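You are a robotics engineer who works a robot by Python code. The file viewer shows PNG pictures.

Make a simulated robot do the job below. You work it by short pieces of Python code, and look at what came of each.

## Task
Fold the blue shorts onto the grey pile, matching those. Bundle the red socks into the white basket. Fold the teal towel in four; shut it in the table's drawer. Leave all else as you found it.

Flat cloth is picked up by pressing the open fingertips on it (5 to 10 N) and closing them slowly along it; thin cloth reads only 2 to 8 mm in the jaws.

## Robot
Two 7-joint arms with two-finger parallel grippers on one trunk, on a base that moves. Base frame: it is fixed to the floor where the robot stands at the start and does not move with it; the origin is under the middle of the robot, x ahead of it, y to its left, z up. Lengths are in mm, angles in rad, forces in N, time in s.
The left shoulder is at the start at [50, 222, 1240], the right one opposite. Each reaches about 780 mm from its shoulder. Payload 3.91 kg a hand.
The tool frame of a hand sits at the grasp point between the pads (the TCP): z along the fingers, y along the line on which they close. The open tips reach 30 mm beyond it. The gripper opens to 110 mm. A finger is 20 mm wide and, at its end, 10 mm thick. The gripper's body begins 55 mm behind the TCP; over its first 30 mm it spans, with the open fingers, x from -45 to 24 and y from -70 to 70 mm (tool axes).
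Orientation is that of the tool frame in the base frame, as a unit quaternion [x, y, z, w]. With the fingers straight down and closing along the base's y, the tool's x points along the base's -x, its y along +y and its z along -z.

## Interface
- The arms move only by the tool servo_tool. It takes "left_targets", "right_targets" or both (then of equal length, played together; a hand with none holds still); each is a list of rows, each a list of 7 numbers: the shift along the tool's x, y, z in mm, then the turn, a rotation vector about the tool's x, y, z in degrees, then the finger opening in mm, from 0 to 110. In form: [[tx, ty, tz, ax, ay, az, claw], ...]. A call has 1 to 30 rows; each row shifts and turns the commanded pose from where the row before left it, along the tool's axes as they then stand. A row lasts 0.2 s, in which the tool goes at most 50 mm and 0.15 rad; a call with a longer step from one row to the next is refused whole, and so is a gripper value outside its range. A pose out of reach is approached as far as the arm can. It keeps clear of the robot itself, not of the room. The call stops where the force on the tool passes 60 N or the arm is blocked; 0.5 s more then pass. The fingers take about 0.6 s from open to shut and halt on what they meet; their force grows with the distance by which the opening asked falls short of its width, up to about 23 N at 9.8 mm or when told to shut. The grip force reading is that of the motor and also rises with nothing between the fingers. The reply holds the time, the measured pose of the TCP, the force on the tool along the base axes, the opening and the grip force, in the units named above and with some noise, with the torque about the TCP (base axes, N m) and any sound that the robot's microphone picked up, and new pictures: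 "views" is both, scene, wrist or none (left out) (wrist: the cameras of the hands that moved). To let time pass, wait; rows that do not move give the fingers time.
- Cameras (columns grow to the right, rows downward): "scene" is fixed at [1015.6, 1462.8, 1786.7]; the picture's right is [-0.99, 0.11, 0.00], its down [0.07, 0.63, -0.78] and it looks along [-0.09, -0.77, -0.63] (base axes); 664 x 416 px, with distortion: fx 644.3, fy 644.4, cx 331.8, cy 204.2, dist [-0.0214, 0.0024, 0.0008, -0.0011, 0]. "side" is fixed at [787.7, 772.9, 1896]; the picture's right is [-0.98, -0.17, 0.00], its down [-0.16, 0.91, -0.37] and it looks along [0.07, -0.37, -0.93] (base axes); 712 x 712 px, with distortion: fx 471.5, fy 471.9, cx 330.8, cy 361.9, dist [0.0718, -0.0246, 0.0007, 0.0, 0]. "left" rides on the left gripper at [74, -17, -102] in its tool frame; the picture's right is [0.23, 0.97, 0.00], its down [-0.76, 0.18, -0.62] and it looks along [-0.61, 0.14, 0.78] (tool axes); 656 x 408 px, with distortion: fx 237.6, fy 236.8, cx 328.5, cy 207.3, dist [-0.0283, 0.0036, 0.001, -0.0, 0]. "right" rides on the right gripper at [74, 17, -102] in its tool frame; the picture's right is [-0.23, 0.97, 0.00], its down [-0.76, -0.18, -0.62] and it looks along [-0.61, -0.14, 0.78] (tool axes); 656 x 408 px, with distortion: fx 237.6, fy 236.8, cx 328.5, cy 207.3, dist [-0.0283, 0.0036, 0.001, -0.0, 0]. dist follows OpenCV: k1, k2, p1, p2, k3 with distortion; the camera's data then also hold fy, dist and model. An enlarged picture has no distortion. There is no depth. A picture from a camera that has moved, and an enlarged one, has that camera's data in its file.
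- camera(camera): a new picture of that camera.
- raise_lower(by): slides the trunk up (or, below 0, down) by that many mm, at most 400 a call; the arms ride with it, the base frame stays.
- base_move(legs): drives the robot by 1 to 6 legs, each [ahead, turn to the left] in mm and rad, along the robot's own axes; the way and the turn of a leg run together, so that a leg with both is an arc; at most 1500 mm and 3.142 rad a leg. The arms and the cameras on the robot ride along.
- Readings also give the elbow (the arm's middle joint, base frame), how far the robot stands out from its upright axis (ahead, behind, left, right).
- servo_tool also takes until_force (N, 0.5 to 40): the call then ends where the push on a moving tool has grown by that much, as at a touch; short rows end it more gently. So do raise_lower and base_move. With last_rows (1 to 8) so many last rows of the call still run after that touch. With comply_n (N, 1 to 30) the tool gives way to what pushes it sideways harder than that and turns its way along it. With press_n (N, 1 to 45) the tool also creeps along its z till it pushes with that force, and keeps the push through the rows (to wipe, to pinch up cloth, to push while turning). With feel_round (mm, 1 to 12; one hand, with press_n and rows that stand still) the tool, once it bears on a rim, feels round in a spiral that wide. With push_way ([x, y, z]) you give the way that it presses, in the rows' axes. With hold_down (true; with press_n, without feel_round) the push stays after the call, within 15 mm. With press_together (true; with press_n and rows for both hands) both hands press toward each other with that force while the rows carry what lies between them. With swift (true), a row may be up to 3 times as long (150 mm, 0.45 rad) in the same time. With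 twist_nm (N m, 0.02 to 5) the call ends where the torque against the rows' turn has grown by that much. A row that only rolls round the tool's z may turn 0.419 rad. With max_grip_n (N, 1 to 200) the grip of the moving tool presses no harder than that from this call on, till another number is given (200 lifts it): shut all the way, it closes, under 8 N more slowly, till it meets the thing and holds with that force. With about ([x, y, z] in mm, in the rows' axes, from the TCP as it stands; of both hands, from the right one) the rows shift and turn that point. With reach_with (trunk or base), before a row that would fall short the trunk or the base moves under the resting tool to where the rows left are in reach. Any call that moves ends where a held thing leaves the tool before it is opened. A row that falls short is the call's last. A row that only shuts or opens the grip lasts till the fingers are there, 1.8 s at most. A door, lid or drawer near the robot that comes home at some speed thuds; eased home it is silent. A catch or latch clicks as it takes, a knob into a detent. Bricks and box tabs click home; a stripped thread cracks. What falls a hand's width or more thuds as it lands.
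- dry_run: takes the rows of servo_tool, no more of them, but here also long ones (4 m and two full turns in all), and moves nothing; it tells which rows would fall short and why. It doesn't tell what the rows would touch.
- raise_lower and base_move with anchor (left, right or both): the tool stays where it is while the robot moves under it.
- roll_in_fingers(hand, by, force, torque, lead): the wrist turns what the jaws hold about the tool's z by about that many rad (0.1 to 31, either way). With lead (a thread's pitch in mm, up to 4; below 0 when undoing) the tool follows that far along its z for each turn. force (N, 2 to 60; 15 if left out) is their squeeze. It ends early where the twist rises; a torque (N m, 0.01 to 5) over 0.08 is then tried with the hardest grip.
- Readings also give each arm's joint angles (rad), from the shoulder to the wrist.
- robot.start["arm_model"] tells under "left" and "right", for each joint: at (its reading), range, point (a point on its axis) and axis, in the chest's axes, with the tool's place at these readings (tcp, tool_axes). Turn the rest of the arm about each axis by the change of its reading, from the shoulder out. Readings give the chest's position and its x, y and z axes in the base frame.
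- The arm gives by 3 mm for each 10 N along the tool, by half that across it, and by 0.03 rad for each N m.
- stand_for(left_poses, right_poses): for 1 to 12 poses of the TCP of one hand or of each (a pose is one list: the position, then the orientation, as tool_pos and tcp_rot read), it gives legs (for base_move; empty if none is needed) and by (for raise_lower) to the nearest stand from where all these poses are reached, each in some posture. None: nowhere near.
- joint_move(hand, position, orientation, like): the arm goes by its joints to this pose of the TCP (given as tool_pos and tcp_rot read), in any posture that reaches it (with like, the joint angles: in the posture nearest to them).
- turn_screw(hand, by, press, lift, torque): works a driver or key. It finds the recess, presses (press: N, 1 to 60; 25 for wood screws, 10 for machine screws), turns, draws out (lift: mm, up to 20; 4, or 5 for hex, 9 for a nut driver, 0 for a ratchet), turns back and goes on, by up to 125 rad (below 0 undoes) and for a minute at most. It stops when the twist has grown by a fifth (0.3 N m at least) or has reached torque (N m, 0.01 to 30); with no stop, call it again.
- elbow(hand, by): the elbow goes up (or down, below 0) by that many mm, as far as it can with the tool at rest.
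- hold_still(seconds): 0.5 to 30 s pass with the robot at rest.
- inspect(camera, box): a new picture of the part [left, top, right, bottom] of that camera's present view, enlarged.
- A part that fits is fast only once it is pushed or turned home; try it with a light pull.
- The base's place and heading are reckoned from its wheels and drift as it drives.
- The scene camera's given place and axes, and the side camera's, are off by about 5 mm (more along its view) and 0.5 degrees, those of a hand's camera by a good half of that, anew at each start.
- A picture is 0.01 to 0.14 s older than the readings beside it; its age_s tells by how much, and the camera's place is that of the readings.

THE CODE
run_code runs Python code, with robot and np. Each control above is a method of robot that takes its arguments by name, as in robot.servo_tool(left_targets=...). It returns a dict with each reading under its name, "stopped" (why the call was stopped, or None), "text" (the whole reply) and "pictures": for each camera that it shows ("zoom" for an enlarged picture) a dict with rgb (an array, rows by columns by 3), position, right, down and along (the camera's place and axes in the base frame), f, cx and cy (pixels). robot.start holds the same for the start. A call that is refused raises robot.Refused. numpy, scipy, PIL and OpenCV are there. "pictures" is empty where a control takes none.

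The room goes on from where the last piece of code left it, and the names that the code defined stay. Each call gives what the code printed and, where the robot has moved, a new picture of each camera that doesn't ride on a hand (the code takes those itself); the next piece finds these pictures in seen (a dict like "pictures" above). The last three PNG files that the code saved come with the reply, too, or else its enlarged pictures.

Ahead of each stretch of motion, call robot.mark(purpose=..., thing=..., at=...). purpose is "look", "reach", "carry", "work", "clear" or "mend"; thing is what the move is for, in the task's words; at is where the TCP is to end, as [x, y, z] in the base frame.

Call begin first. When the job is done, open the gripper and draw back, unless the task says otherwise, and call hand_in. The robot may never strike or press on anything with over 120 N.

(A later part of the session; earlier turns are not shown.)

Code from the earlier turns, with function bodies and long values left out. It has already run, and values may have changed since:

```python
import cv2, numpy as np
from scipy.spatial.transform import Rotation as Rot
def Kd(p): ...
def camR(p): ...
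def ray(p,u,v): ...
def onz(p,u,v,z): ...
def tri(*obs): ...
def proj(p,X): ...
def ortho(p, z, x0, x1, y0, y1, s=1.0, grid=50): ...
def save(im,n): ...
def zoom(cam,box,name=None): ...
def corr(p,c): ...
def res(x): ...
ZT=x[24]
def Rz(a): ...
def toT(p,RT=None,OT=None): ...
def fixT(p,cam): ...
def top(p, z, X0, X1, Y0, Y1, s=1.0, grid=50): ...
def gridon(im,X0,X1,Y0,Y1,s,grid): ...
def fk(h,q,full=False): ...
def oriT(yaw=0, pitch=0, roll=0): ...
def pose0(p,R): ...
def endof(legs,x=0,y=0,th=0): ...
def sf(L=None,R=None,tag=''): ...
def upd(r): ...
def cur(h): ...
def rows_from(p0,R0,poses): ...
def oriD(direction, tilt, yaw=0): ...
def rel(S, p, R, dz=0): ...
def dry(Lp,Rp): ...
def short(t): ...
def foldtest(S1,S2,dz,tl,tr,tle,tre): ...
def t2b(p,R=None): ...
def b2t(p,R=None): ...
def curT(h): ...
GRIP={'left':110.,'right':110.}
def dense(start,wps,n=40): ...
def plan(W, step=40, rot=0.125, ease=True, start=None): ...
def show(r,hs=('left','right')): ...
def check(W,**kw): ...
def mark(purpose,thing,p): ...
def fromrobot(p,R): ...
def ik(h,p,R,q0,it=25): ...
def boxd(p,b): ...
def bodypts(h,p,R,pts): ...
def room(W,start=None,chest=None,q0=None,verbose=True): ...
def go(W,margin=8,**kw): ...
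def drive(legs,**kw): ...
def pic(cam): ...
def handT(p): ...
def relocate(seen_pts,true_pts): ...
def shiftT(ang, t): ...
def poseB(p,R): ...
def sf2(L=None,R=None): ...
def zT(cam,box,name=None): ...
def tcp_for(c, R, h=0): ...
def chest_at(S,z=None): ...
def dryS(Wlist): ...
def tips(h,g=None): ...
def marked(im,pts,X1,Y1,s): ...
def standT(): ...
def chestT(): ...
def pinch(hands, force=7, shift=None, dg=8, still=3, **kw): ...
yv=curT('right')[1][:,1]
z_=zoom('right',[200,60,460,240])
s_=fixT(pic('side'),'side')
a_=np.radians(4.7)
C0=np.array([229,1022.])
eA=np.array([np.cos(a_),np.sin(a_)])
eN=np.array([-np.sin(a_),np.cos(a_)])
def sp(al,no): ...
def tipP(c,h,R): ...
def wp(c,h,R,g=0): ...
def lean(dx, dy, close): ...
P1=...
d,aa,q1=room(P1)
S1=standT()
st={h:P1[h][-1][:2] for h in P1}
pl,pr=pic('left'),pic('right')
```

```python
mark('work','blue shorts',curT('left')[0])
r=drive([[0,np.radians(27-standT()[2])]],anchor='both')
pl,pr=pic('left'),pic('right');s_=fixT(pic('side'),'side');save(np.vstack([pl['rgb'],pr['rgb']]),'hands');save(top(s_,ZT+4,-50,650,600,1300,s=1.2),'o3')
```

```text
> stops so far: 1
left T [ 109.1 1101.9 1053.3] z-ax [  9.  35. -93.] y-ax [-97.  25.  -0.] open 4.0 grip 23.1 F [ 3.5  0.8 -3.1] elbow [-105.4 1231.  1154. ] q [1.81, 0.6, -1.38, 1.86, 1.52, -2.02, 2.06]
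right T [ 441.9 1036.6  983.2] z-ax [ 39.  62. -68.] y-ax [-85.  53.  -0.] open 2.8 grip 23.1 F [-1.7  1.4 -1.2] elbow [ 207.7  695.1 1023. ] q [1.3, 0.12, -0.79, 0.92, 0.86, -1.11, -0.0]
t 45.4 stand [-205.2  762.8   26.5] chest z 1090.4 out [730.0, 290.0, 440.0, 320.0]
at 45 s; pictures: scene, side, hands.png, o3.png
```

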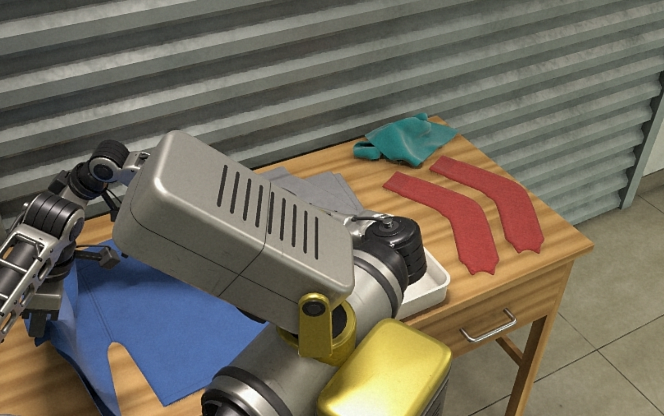

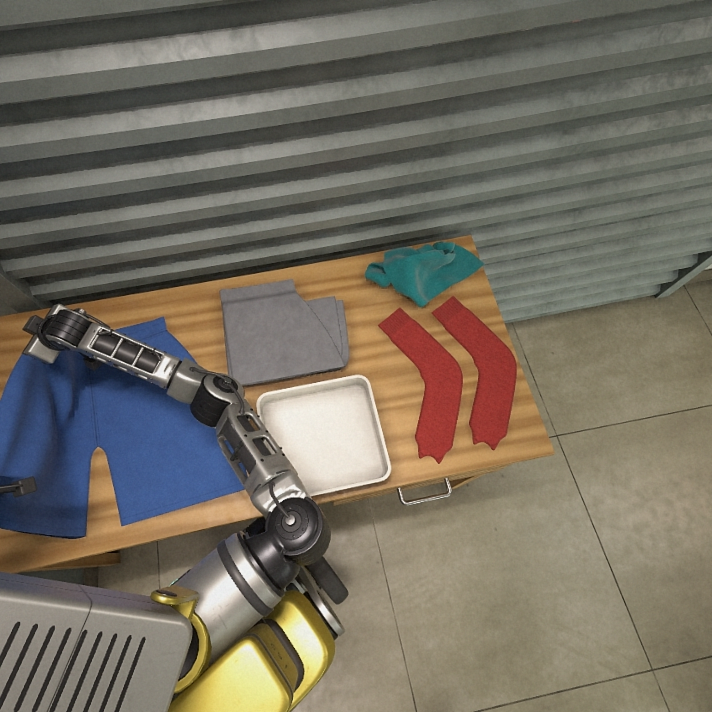

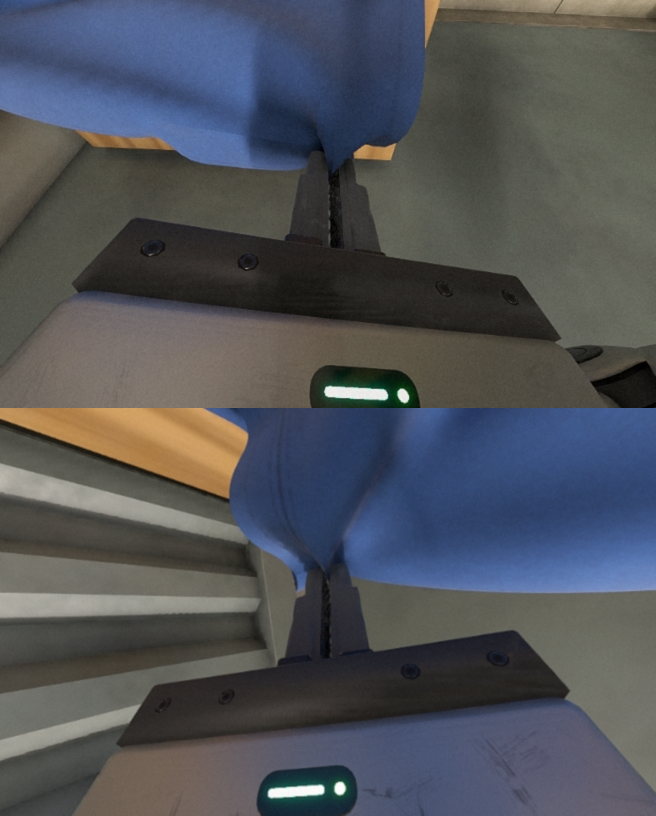

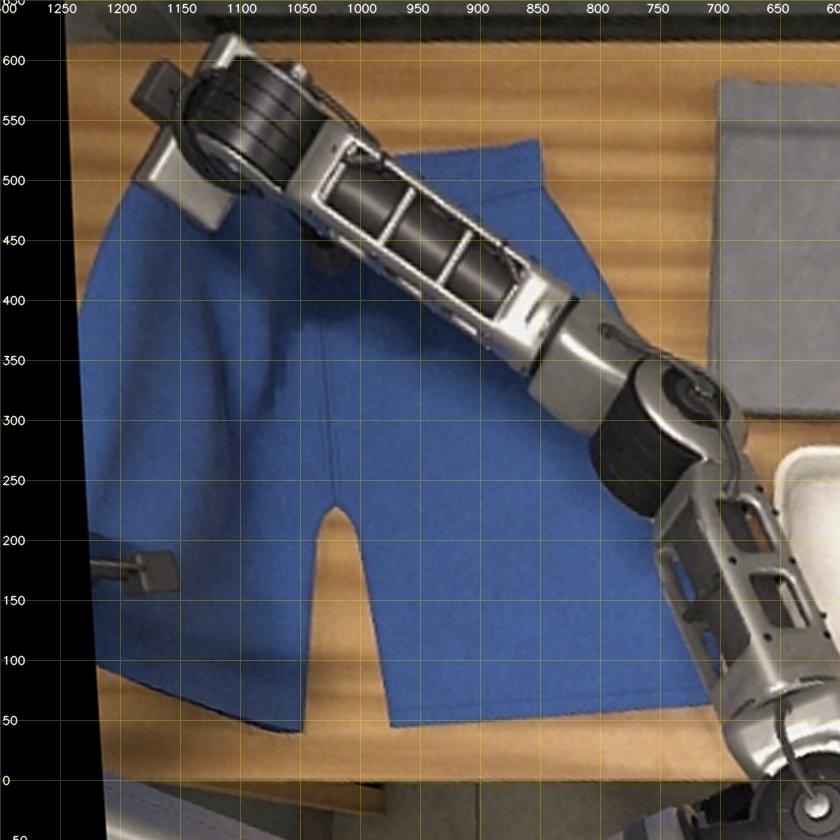

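```python
RLe=lean(10,-8,78);RRe=oriD(75,32)
P2={'left':[wp(sp(-115,-10),250,lean(8,12,76)),wp(sp(-116,-140),200,lean(9,2,77)),wp(sp(-117,-235),110,RLe),wp(sp(-117,-280),45,RLe)],
    'right':[wp(sp(222,-25),165,oriD(58,46)),wp(sp(221,-95),132,oriD(62,40)),wp(sp(220,-155),78,oriD(70,34)),wp(sp(220,-184),40,RRe)]}
mark('work','blue shorts',P2['left'][-1][0])
r=go(P2,step=28)
pl,pr=pic('left'),pic('right');s_=fixT(pic('side'),'side');save(np.vstack([pl['rgb'],pr['rgb']]),'hands');save(top(s_,ZT+4,-50,650,600,1300,s=1.2),'o3')
```

```text
near: {('right', 'basket'): (45, 'elbow')} arm-arm 38 ('cam', 'upper') elbows [[32.0, 1045.0, 1064.0], [212.0, 566.0, 974.0]]
  > left joints allow a turn about the tool's z of: [5.76, -0.175]
  > right joints allow a turn about the tool's z of: [3.665, -2.443]
  > stops so far: 1
left T [129.9 737.4 875.2] z-ax [ 18. -14. -97.] y-ax [-96.  19. -20.] open 4.0 grip 22.9 F [2.7 3.5 1.1] elbow [  32. 1037. 1124.] q [1.7, -0.21, -1.76, 1.69, 1.51, -1.18, 2.83]
right T [458.6 841.6 866.8] z-ax [ 14.  51. -85.] y-ax [-97.  26.   0.] open 2.8 grip 23.3 F [-1.5  5.7 -0.3] elbow [211.5 566.4 971. ] q [1.05, 0.53, -0.7, 1.09, 1.19, -1.34, -0.57]
t 49.6 stand [-205.2  762.8   26.5] chest z 1089.9 out [660.0, 290.0, 290.0, 430.0]
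at 50 s; pictures: scene, side, hands.png, o3.png
```

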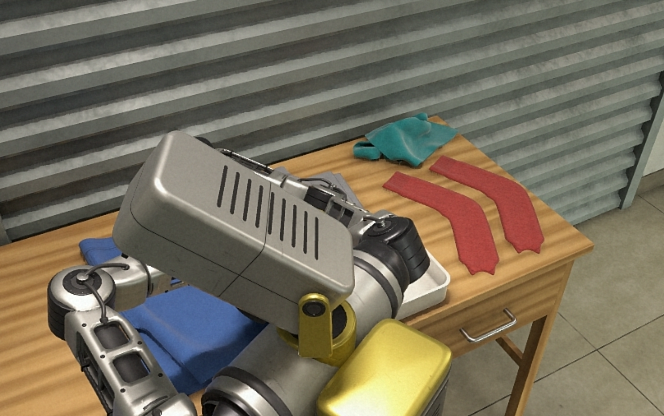

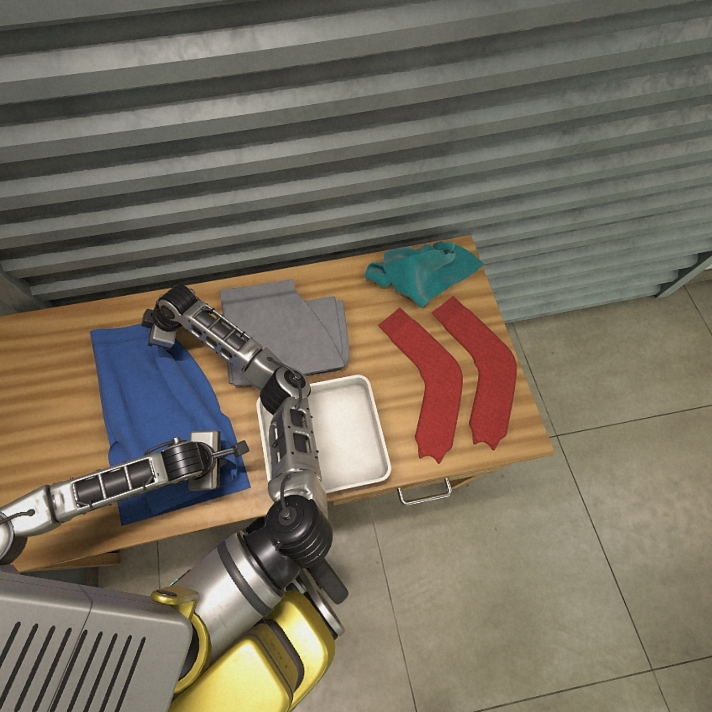

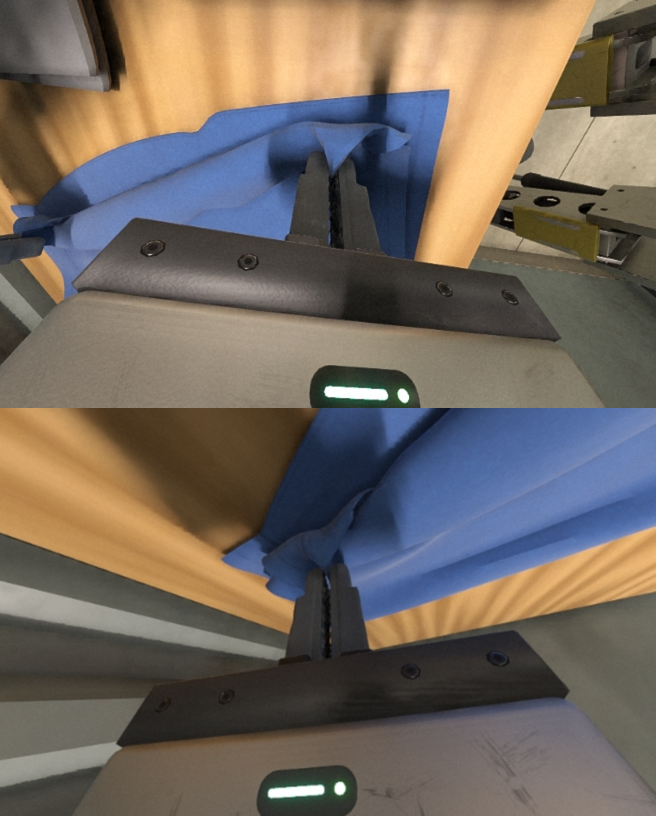

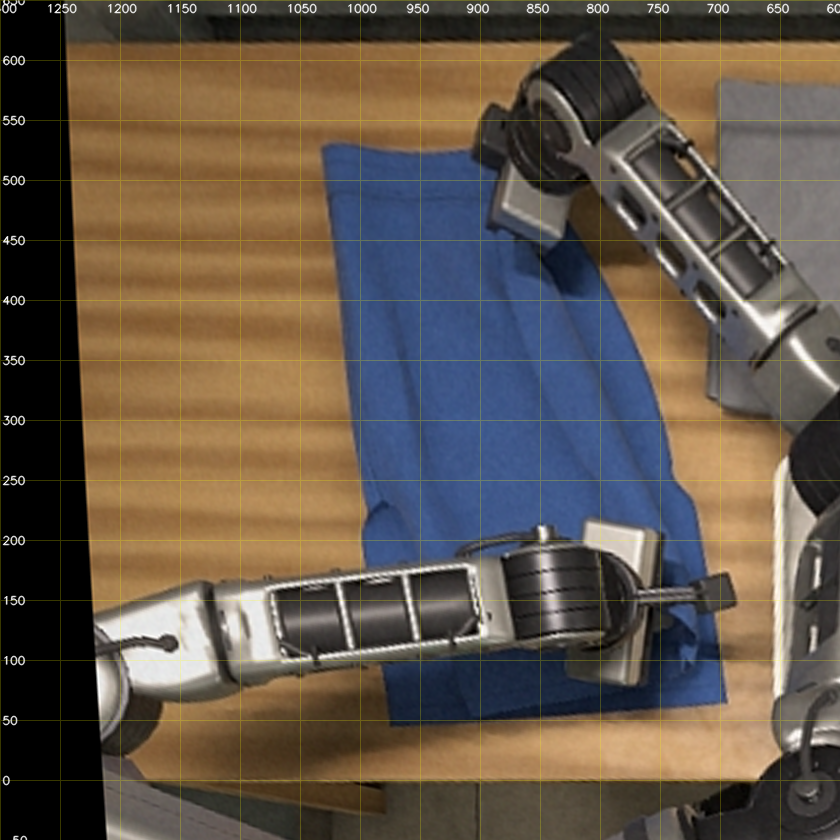

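```python
a=zT('side',[70,300,300,530],'f1');b=zT('left',[0,60,480,300],'f2');c=zT('right',[180,0,656,260],'f3')
```

```text
at 50 s; pictures: 187_zoom.png, 188_zoom.png, 189_zoom.png
```

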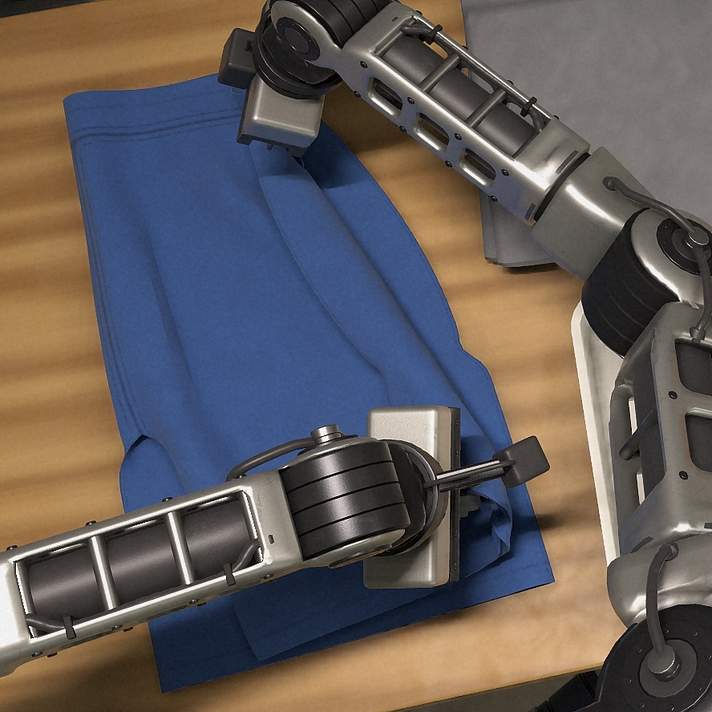

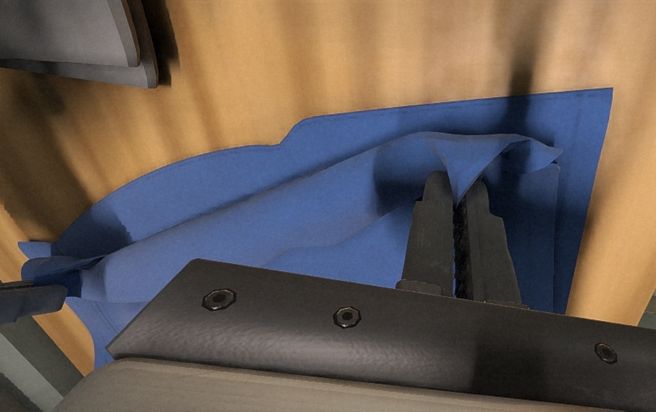

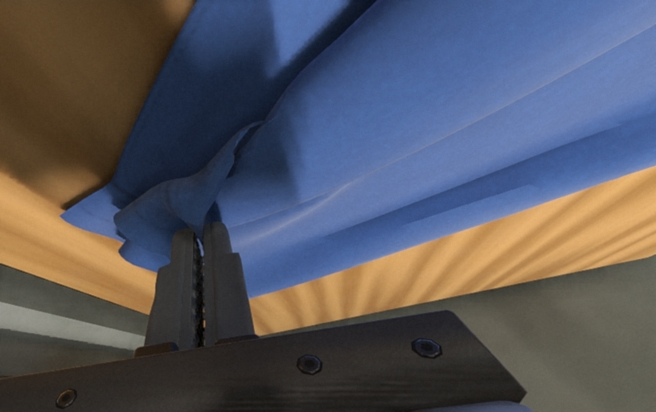

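```python
P3={'left':[wp(sp(-108,-200),140,lean(10,-3,55)),wp(sp(-98,-110),208,lean(12,5,32)),wp(sp(-90,-5),240,lean(14,10,12))],
    'right':[wp(sp(210,-130),92,lean(17,31,100)),wp(sp(200,-70),132,lean(25,29,128)),wp(sp(192,0),152,lean(31,28,152))]}
mark('mend','blue shorts',P3['left'][-1][0])
r=go(P3,step=30,rot=0.13)
pl,pr=pic('left'),pic('right');save(np.vstack([pl['rgb'],pr['rgb']]),'hands');save(zT('side',[20,290,270,540])['rgb'],'o1');save(zT('scene',[0,170,300,416])['rgb'],'o2')
```

```text
near: {('right', 'basket'): (46, 'elbow')} arm-arm 45 ('cam', 'upper') elbows [[-89.0, 1197.0, 1210.0], [219.0, 677.0, 1043.0]]
  > left joints allow a turn about the tool's z of: [4.014, -1.92]
  > right joints allow a turn about the tool's z of: [4.887, -1.745]
  > stops so far: 1
left T [ 134.6 1004.8 1071.1] z-ax [ 24.  17. -96.] y-ax [-22.  97.  12.] open 4.0 grip 22.7 F [ 2.4 -0.2 -2.3] elbow [ -88.4 1196.7 1210. ] q [2.02, 0.46, -1.52, 1.85, 1.72, -1.69, 1.13]
right T [ 405.3 1024.2  976.7] z-ax [ 50.  45. -74.] y-ax [-29. -72. -63.] open 2.8 grip 23.8 F [-0.8  3.  -0.8] elbow [ 218.1  677.3 1041. ] q [1.37, 0.21, -1.1, 1.14, 0.82, -1.24, -1.35]
t 53.0 stand [-205.1  762.7   26.4] chest z 1090.2 out [690.0, 290.0, 390.0, 340.0]
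at 54 s; pictures: scene, side, hands.png, o1.png, o2.png
```

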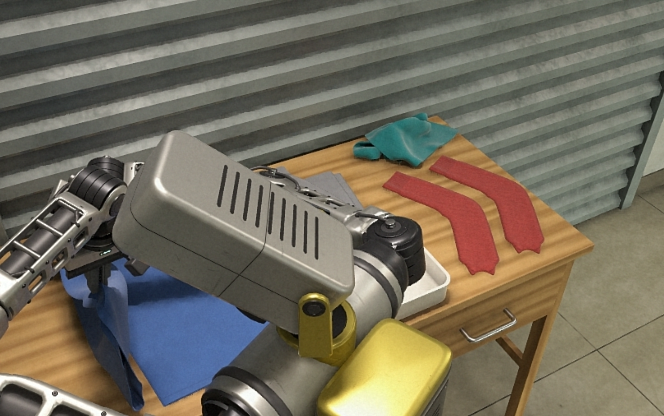

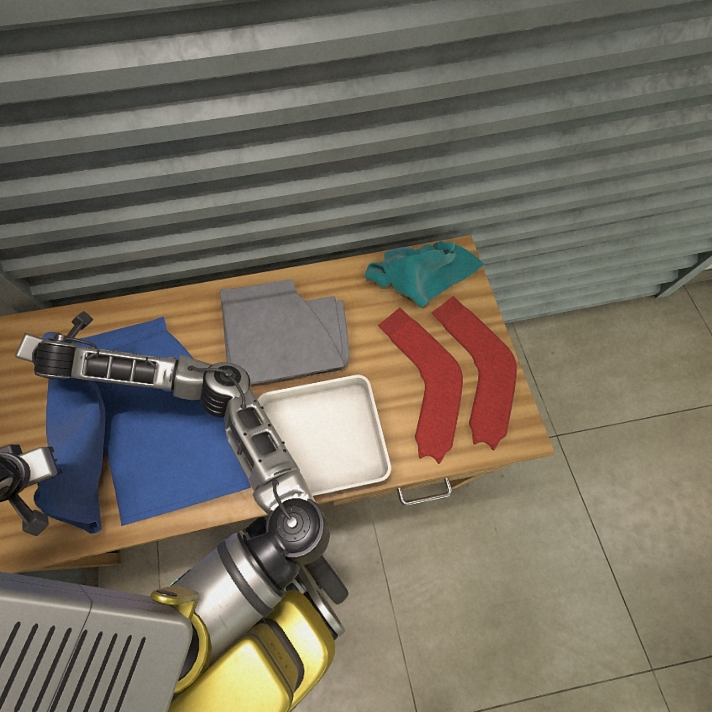

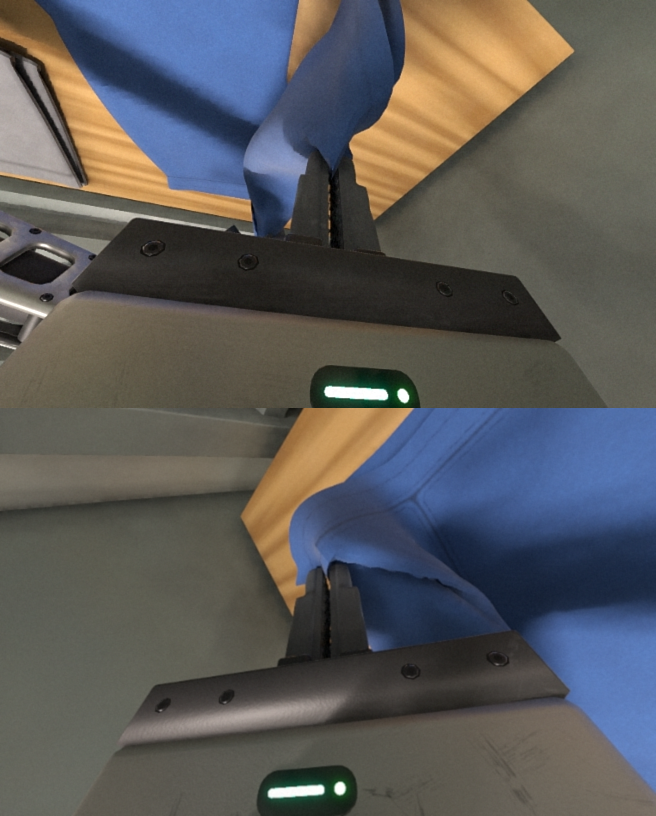

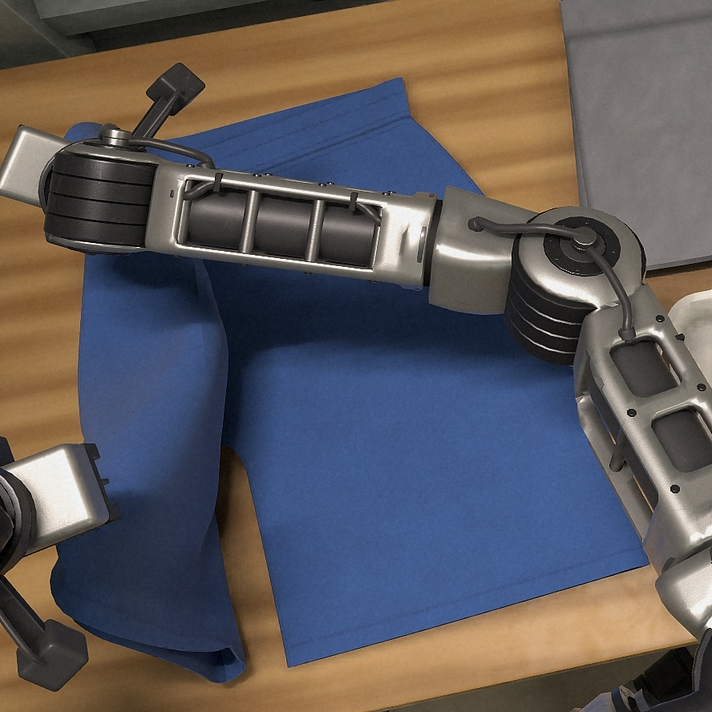

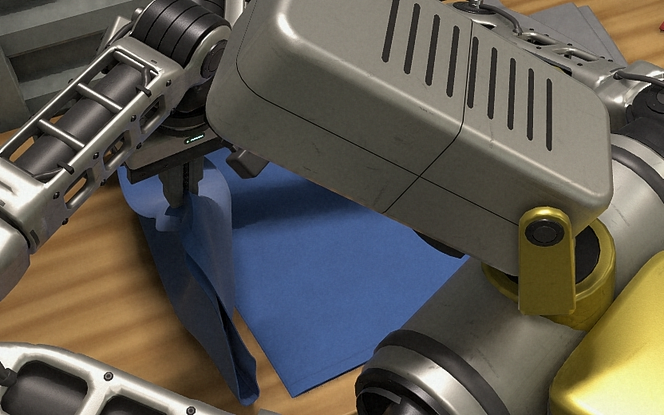

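```python
P4={'left':[wp(sp(-88,-120),195,lean(14,6,4)),wp(sp(-85,-200),112,lean(12,2,0)),wp(sp(-83,-234),45,lean(10,0,0))],
    'right':[wp(sp(190,-72),126,lean(26,22,162)),wp(sp(187,-122),78,lean(19,16,170)),wp(sp(186,-145),40,lean(15,12,174))]}
mark('work','blue shorts',P4['left'][-1][0])
r=go(P4,step=28)
pl,pr=pic('left'),pic('right');s_=fixT(pic('side'),'side');save(np.vstack([pl['rgb'],pr['rgb']]),'hands');save(top(s_,ZT+4,-50,650,600,1300,s=1.2),'o3');save(zT('side',[70,300,300,530])['rgb'],'o1')
```

```text
near: {} arm-arm 65 ('hand', 'fore') elbows [[31.0, 1049.0, 1117.0], [228.0, 598.0, 1017.0]]
  > left joints allow a turn about the tool's z of: [4.189, -1.92]
  > right joints allow a turn about the tool's z of: [4.887, -1.047]
  > stops so far: 1
left T [160.2 781.7 876.4] z-ax [ 17.   0. -99.] y-ax [  0. 100.   0.] open 4.0 grip 22.7 F [ 0.5  2.2 -0.1] elbow [  30.8 1048.1 1117. ] q [1.68, -0.18, -1.74, 1.6, 1.5, -1.33, 1.33]
right T [418.6 886.4 869.6] z-ax [ 26.  21. -94.] y-ax [ -7. -97. -23.] open 2.8 grip 23.2 F [-2.4  3.4 -1.3] elbow [ 227.6  597.8 1017. ] q [1.28, 0.47, -1.18, 1.2, 1.09, -1.4, -1.92]
t 56.8 stand [-205.2  762.7   26.5] chest z 1089.4 out [650.0, 290.0, 290.0, 410.0]
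at 57 s; pictures: scene, side, hands.png, o3.png, o1.png
```

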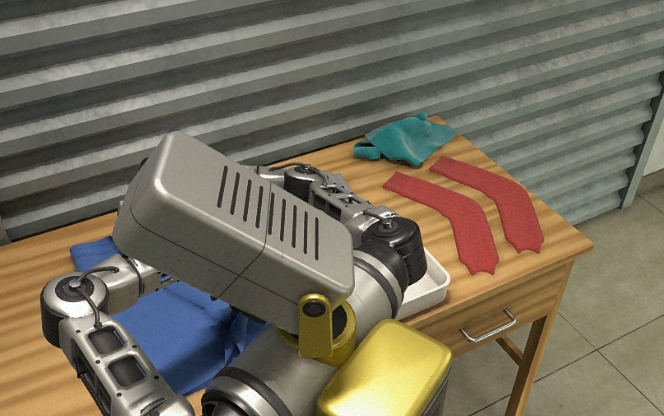

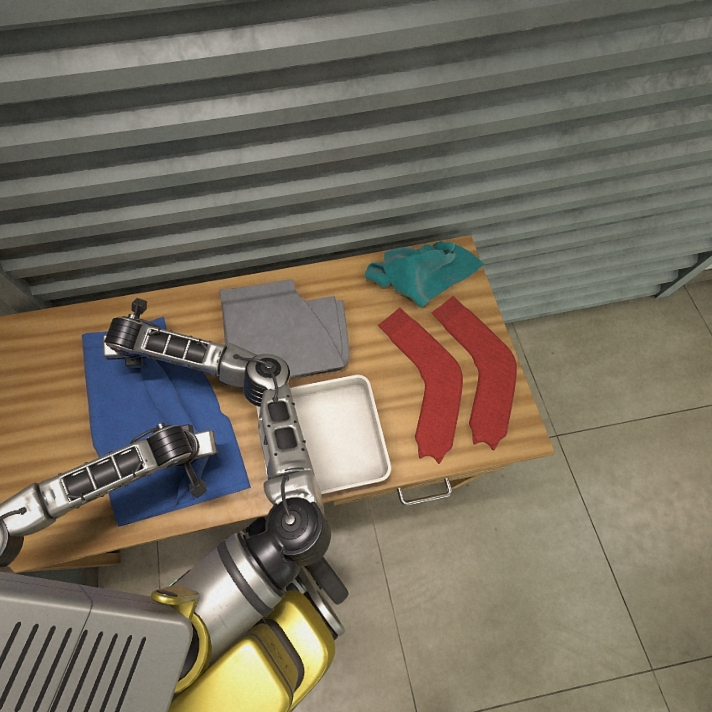

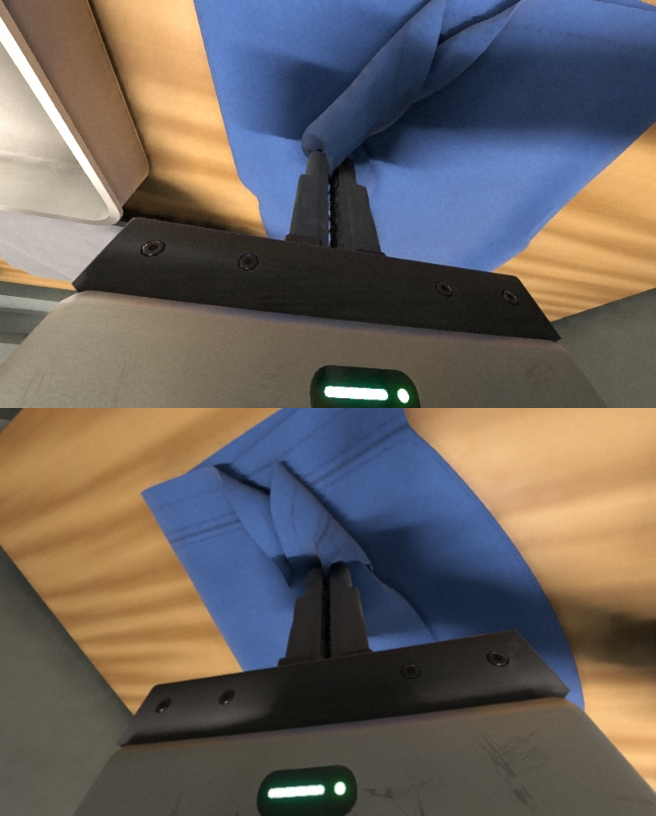

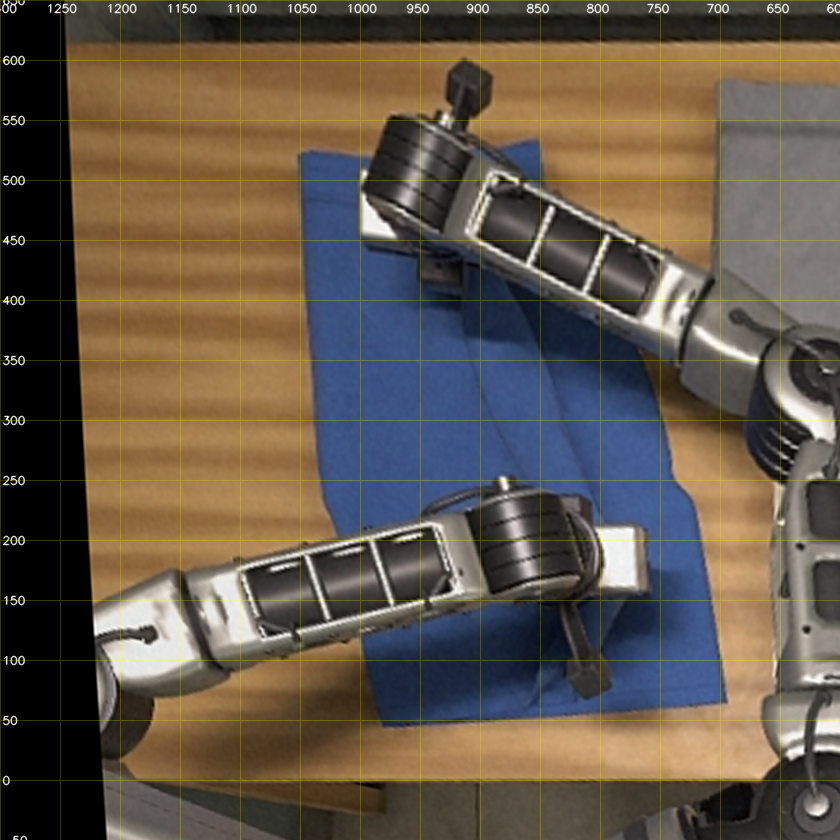

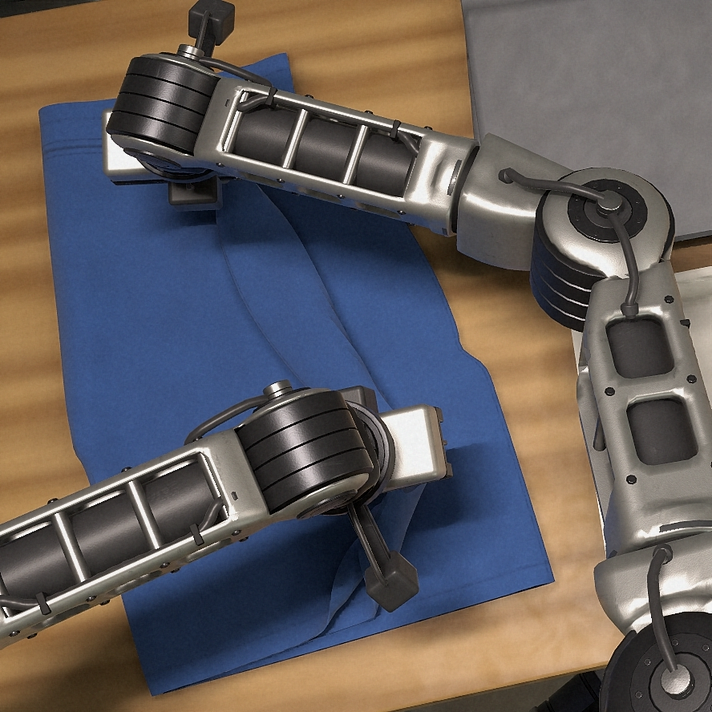

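```python
RLe=lean(10,0,0);RRe=lean(15,12,174)
P5={'left':[wp(sp(-110,-264),36,RLe)],'right':[wp(sp(210,-170),34,RRe)]}
mark('work','blue shorts',P5['left'][-1][0])
r=go(P5,step=15)
save(zT('side',[70,300,300,530])['rgb'],'o1')
pl,pr=pic('left'),pic('right');save(np.vstack([pl['rgb'],pr['rgb']]),'hands')
P6={'left':[wp(sp(-114,-268),36,RLe,45),wp(sp(-118,-268),85,RLe,60)],'right':[wp(sp(213,-173),34,RRe,45),wp(sp(213,-173),85,RRe,60)]}
print(check(P6));room(P6)
```

```text
near: {('left', 'basket'): (48, 'hand')} arm-arm 63 ('wrist', 'upper') elbows [[35.0, 1024.0, 1114.0], [228.0, 591.0, 1018.0]]
  > left joints allow a turn about the tool's z of: [4.363, -1.571]
  > right joints allow a turn about the tool's z of: [5.236, -1.047]
  > stops so far: 1
left T [135.8 750.  867.9] z-ax [ 17.  -0. -99.] y-ax [ -0. 100.  -0.] open 4.0 grip 22.8 F [ 3.1  3.3 -2.5] elbow [  35.  1025.2 1112. ] q [1.66, -0.26, -1.75, 1.62, 1.48, -1.34, 1.44]
right T [443.7 863.3 863.8] z-ax [ 26.  20. -94.] y-ax [ -8. -97. -23.] open 2.8 grip 22.6 F [-2.5  2.  -1. ] elbow [ 228.   590.2 1018. ] q [1.27, 0.49, -1.17, 1.12, 1.1, -1.37, -2.01]
t 58.1 stand [-205.3  762.8   26.5] chest z 1089.4 out [660.0, 290.0, 290.0, 420.0]
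(2, 'every row is in reach')
near: {} arm-arm 55 ('hand', 'upper') elbows [[32.0, 1025.0, 1137.0], [233.0, 592.0, 1041.0]]
at 58 s; pictures: scene, side, o1.png, hands.png
```

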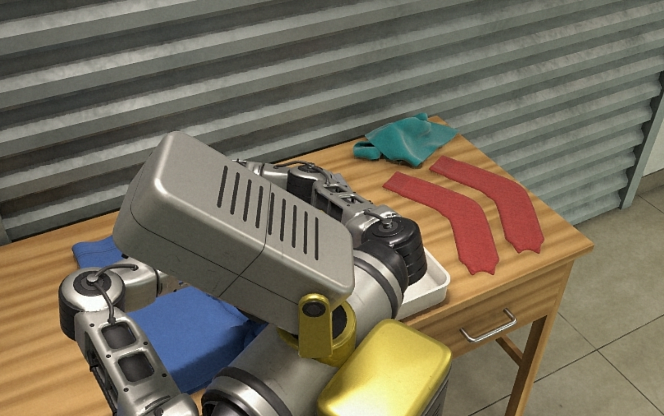

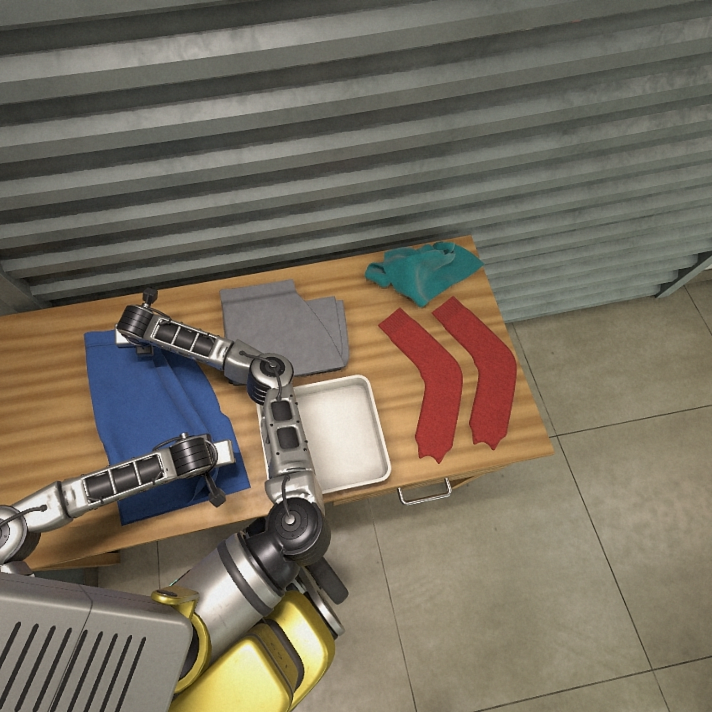

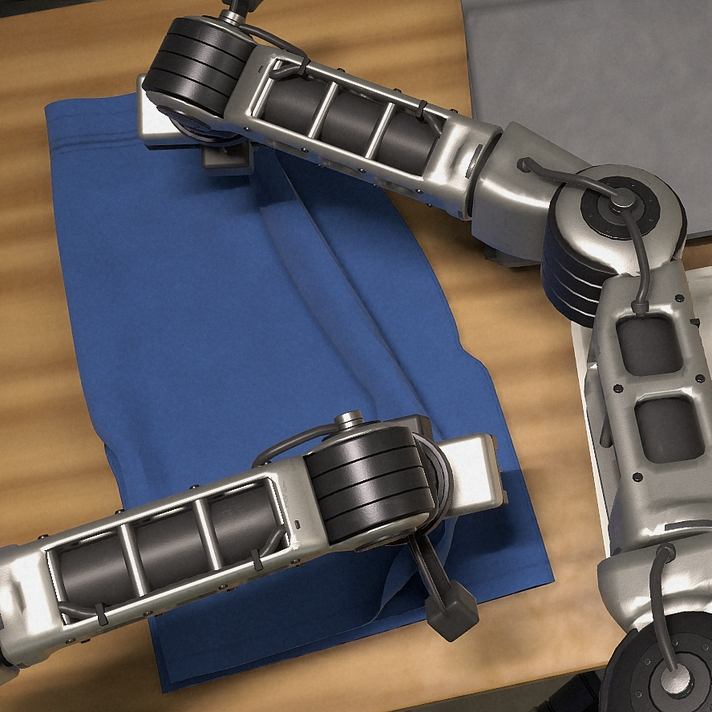

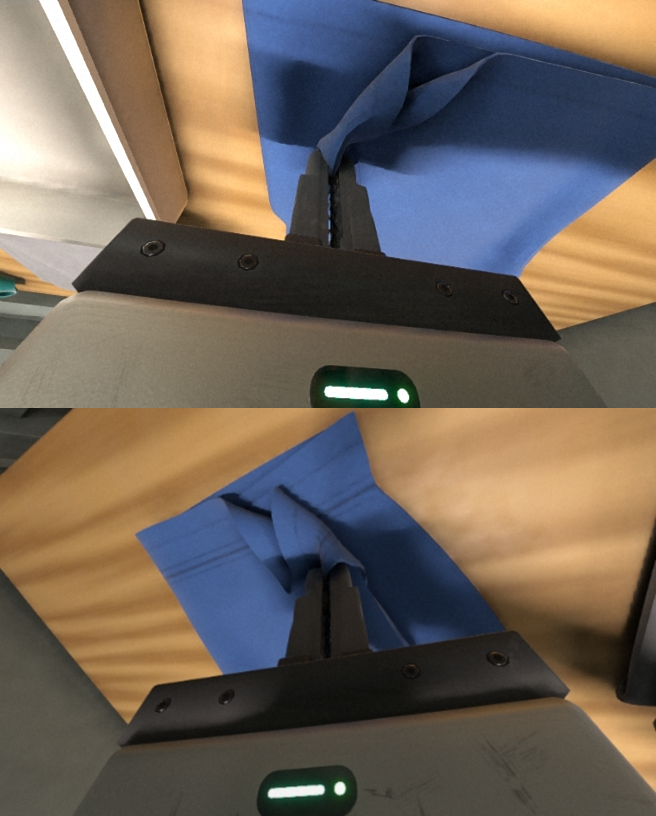

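```python
def hold(hands,g,n=3,**kw):
    a={h+'_targets':[[0,0,0,0,0,0,float(g)]]*n for h in hands}
    r=upd(robot.servo_tool(**a,**kw))
    for h in hands: GRIP[h]=float(g)
    return r
P6={'left':[wp(sp(-111,-265),38,RLe,40),wp(sp(-112,-265),48,RLe,60),wp(sp(-112,-255),110,RLe,60)],'right':[wp(sp(211,-171),36,RRe,40),wp(sp(211,-171),46,RRe,60),wp(sp(205,-171),110,RRe,60)]}
mark('clear','blue shorts',P6['left'][-1][0])
r=hold(['left','right'],45,2)
P6={h:v[1:] for h,v in P6.items()}
r=go(P6,step=25)
save(zT('side',[70,300,300,530])['rgb'],'o1')
pl,pr=pic('left'),pic('right');save(np.vstack([pl['rgb'],pr['rgb']]),'hands')
```

```text
near: {} arm-arm 58 ('hand', 'upper') elbows [[28.0, 1037.0, 1149.0], [234.0, 590.0, 1051.0]]
  > left joints allow a turn about the tool's z of: [4.363, -1.571]
  > right joints allow a turn about the tool's z of: [5.236, -1.047]
  > stops so far: 1
left T [132.5 758.9 941.5] z-ax [ 17.  -0. -99.] y-ax [  0. 100.  -0.] open 59.8 grip 0.1 F [ 1.7  0.1 -1. ] elbow [  28.2 1038.4 1150. ] q [1.78, -0.2, -1.6, 1.66, 1.6, -1.45, 1.4]
right T [439.4 862.1 940.5] z-ax [ 26.  21. -94.] y-ax [ -7. -97. -23.] open 60.1 grip 0.1 F [-0.5  1.3 -2.2] elbow [ 234.6  590.9 1051. ] q [1.39, 0.5, -1.12, 1.16, 1.15, -1.52, -2.0]
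t 60.3 stand [-205.2  762.7   26.5] chest z 1090.4 out [660.0, 290.0, 290.0, 420.0]
at 60 s; pictures: scene, side, o1.png, hands.png
```

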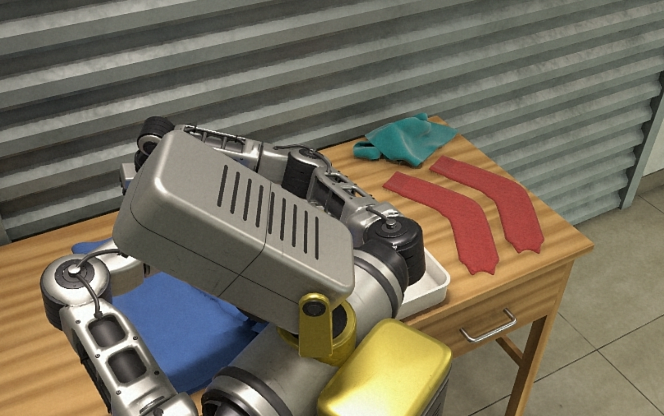

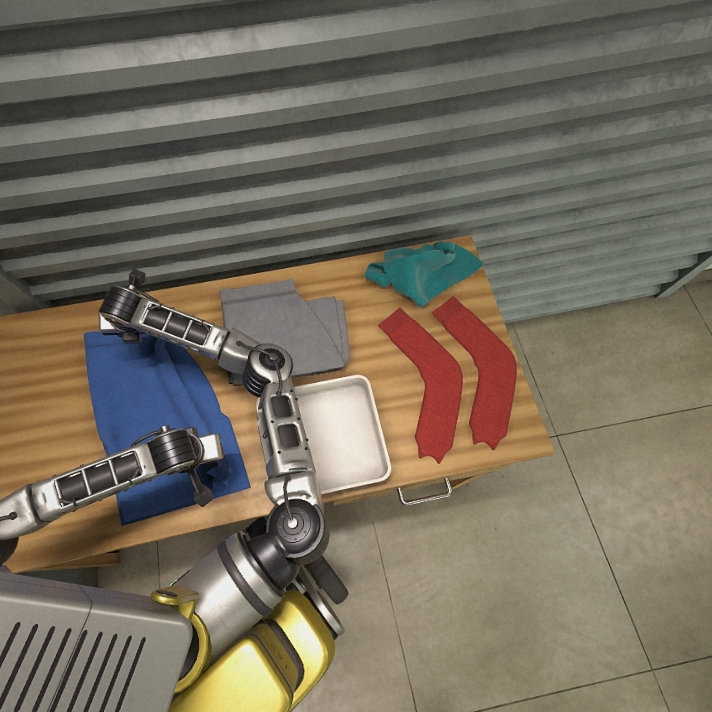

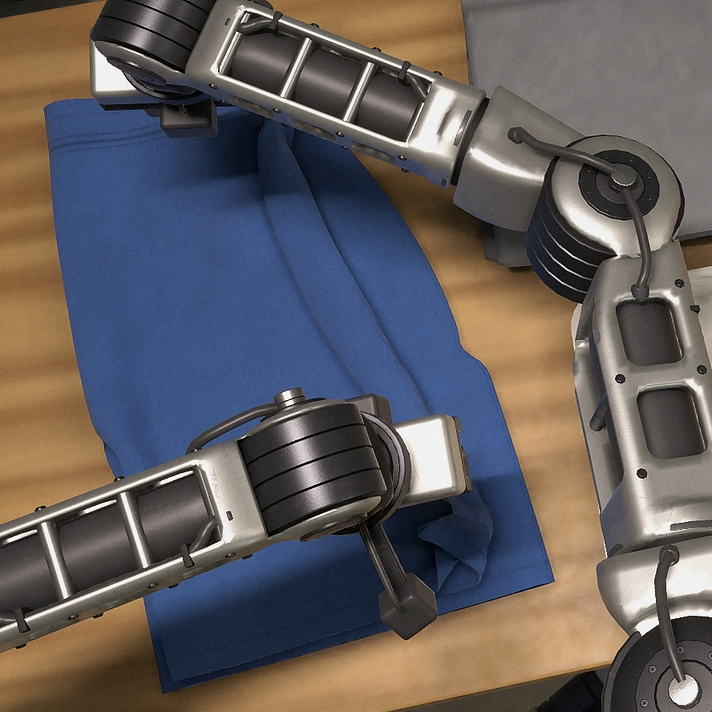

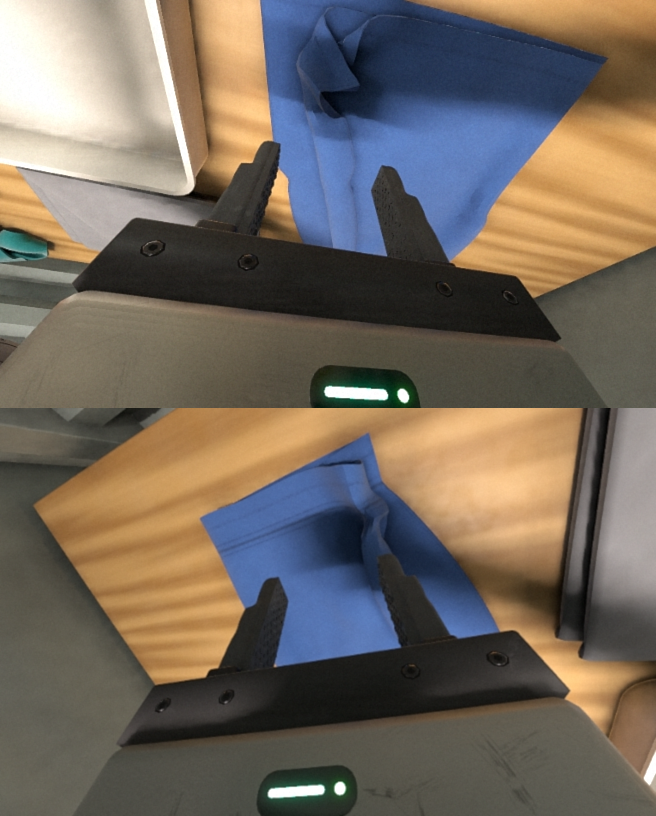

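```python
box=(0,600,640,1100)
s_=zT('side',[60,290,310,540])
ims=[top(p,ZT+8,*box,s=1.1) for p in(s_,handT(pl),handT(pr))]
save(np.hstack(ims),'o1')
a=zT('left',[230,0,430,130],'h1');b=zT('right',[280,10,440,180],'h2');save(a['rgb'],'o2');save(b['rgb'],'o3')
```

```text
at 60 s; pictures: o1.png, o2.png, o3.png
```

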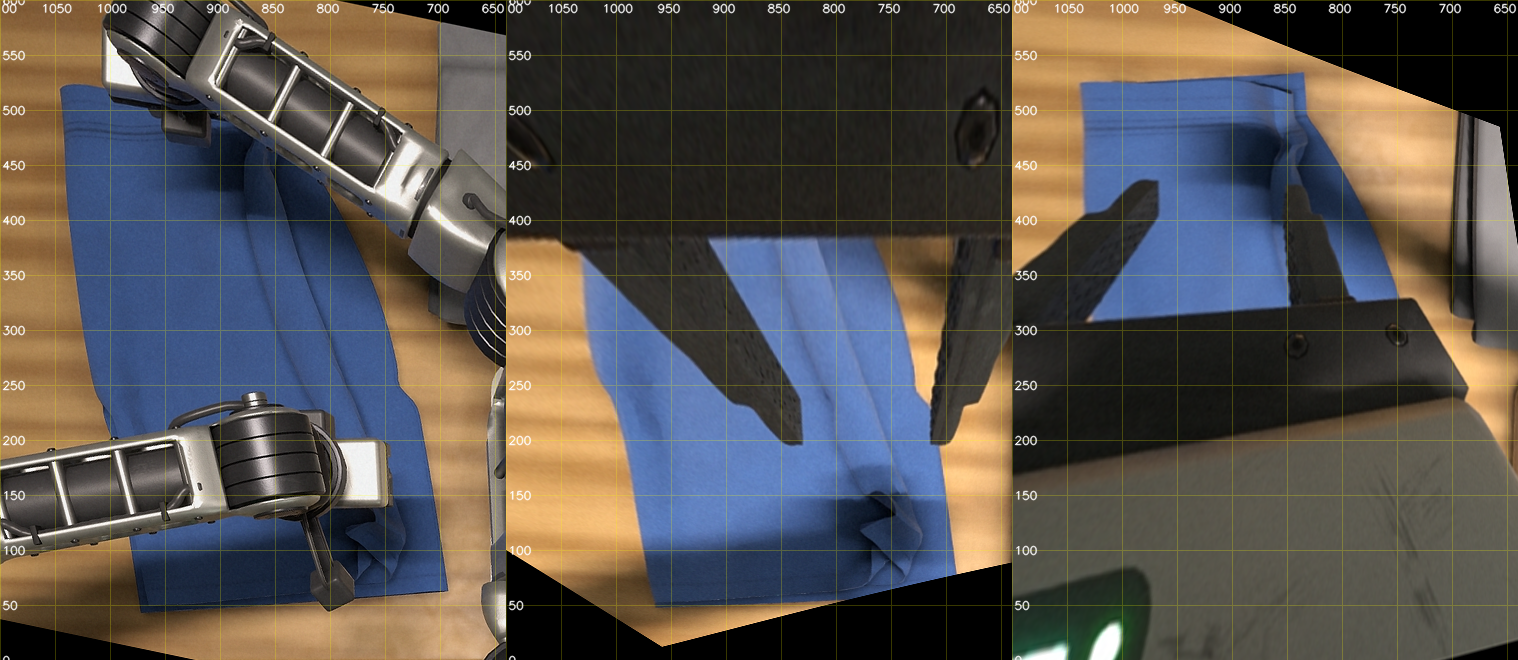

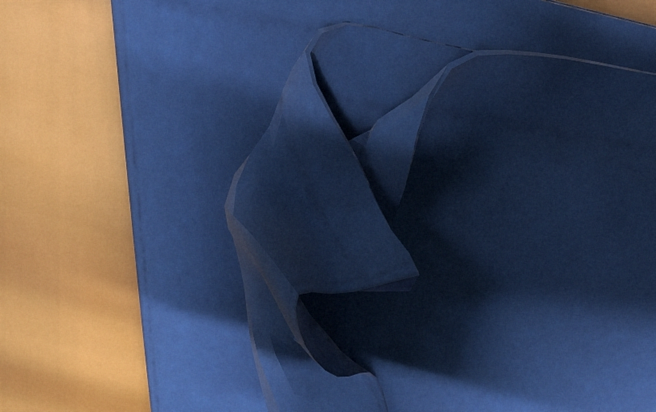

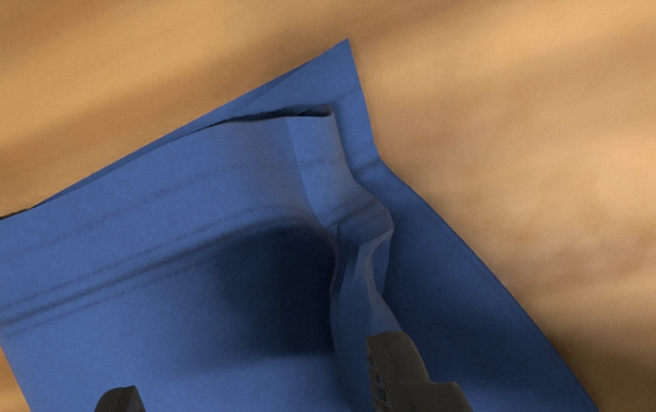

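```python
def rotT(deg,dx=0,dy=0):
    x,y,_=standT();a=np.radians(deg);c=np.array([x,y,0]);shiftT(a,c-Rz(a)@c+[dx,dy,0]);print('stand',np.array(standT()))
rotT(0.7,0,4)
RL=oriD(-85.3,8);RS_=oriD(110,18)
cL=[250,983]
W={'left':[wp([200,890],95,lean(8,-5,-45),64),(tcp_for(cL,RL,40),RL,70),(tcp_for(cL,RL,11),RL,70)],
   'right':[wp([385,860],100,lean(5,14,140),85),(tcp_for([325,872],RS_,60),RS_,100),(tcp_for([325,872],RS_,35),RS_,100)]}
mark('reach','blue shorts',W['left'][-1][0])
r=go(W)
mark('work','blue shorts',tcp_for(cL,RL,3))
r=hold(['left'],70,4,press_n=5,hold_down=True);show(r)
def low(h): return min(t[2] for t in tips(h))-10*abs(curT(h)[1][2,0])-ZT
print('left tip height',low('left'),tips('left'),tips('right'))
pl,pr=pic('left'),pic('right');save(np.vstack([pl['rgb'],pr['rgb']]),'hands')
save(np.hstack([marked(top(handT(p),ZT+8,0,600,640,1100,s=1.1),tips(h),600,1100,1.1) for p,h in((pl,'left'),(pr,'right'))]),'o1')
```

```text
stand [-205.2  766.7   27.2]
near: {('right', 'basket'): (53, 'elbow')} arm-arm 63 ('palm', 'palm') elbows [[-6.0, 1138.0, 1065.0], [217.0, 567.0, 982.0]]
  > left joints allow a turn about the tool's z of: [1.92, -4.014]
  > right joints allow a turn about the tool's z of: [3.84, -2.269]
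  > stops so far: 1
left T [250.6 978.2 845.1] z-ax [  1. -13. -99.] y-ax [100.   8.   0.] open 68.8 grip 0.0 F [0.6 1.3 0.2] elbow [  -6.2 1138.5 1066. ] q [1.49, 0.12, -1.65, 1.15, 1.64, -1.38, -0.95]
right T [324.7 871.9 869.2] z-ax [-10.  29. -95.] y-ax [-94. -34.  -0.] open 100.8 grip 0.0 F [ 0.9  3.1 -0.6] elbow [218.7 565.3 985. ] q [1.11, 0.58, -0.97, 1.45, 1.35, -1.59, -0.72]
t 63.8 stand [-205.2  766.7   27.2] chest z 1090.3 out [590.0, 290.0, 300.0, 450.0]
  > left_mean force: [1.75, -0.11, 0.2]
  > left_still pressing with: 5
  > right_mean force: [3.12, 0.35, -0.56]
  > left joints allow a turn about the tool's z of: [1.92, -4.014]
  > stops so far: 1
left T [251.2 976.9 837.4] z-ax [  2. -14. -99.] y-ax [100.   8.   0.] open 68.8 grip 0.0 F [0.7 1.9 1.6] elbow [  -5.  1135.9 1061. ] q [1.48, 0.12, -1.65, 1.14, 1.63, -1.36, -0.95]
right T [324.8 872.  869.3] z-ax [-10.  29. -95.] y-ax [-94. -34.  -0.] open 100.8 grip 0.1 F [ 0.8  3.  -0.6] elbow [218.7 565.3 985. ] q [1.11, 0.58, -0.97, 1.45, 1.35, -1.59, -0.72]
t 65.0 stand [-205.3  766.8   27.2] chest z 1090.3 out [590.0, 290.0, 300.0, 450.0]
left tip height 4.176605505690304 [array([212.4, 969.5, 807.5]), array([291. , 976.2, 807.9])] [array([373.8, 899.6, 840.8]), array([269.6, 861.8, 840.7])]
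at 65 s; pictures: scene, side, hands.png, o1.png
```

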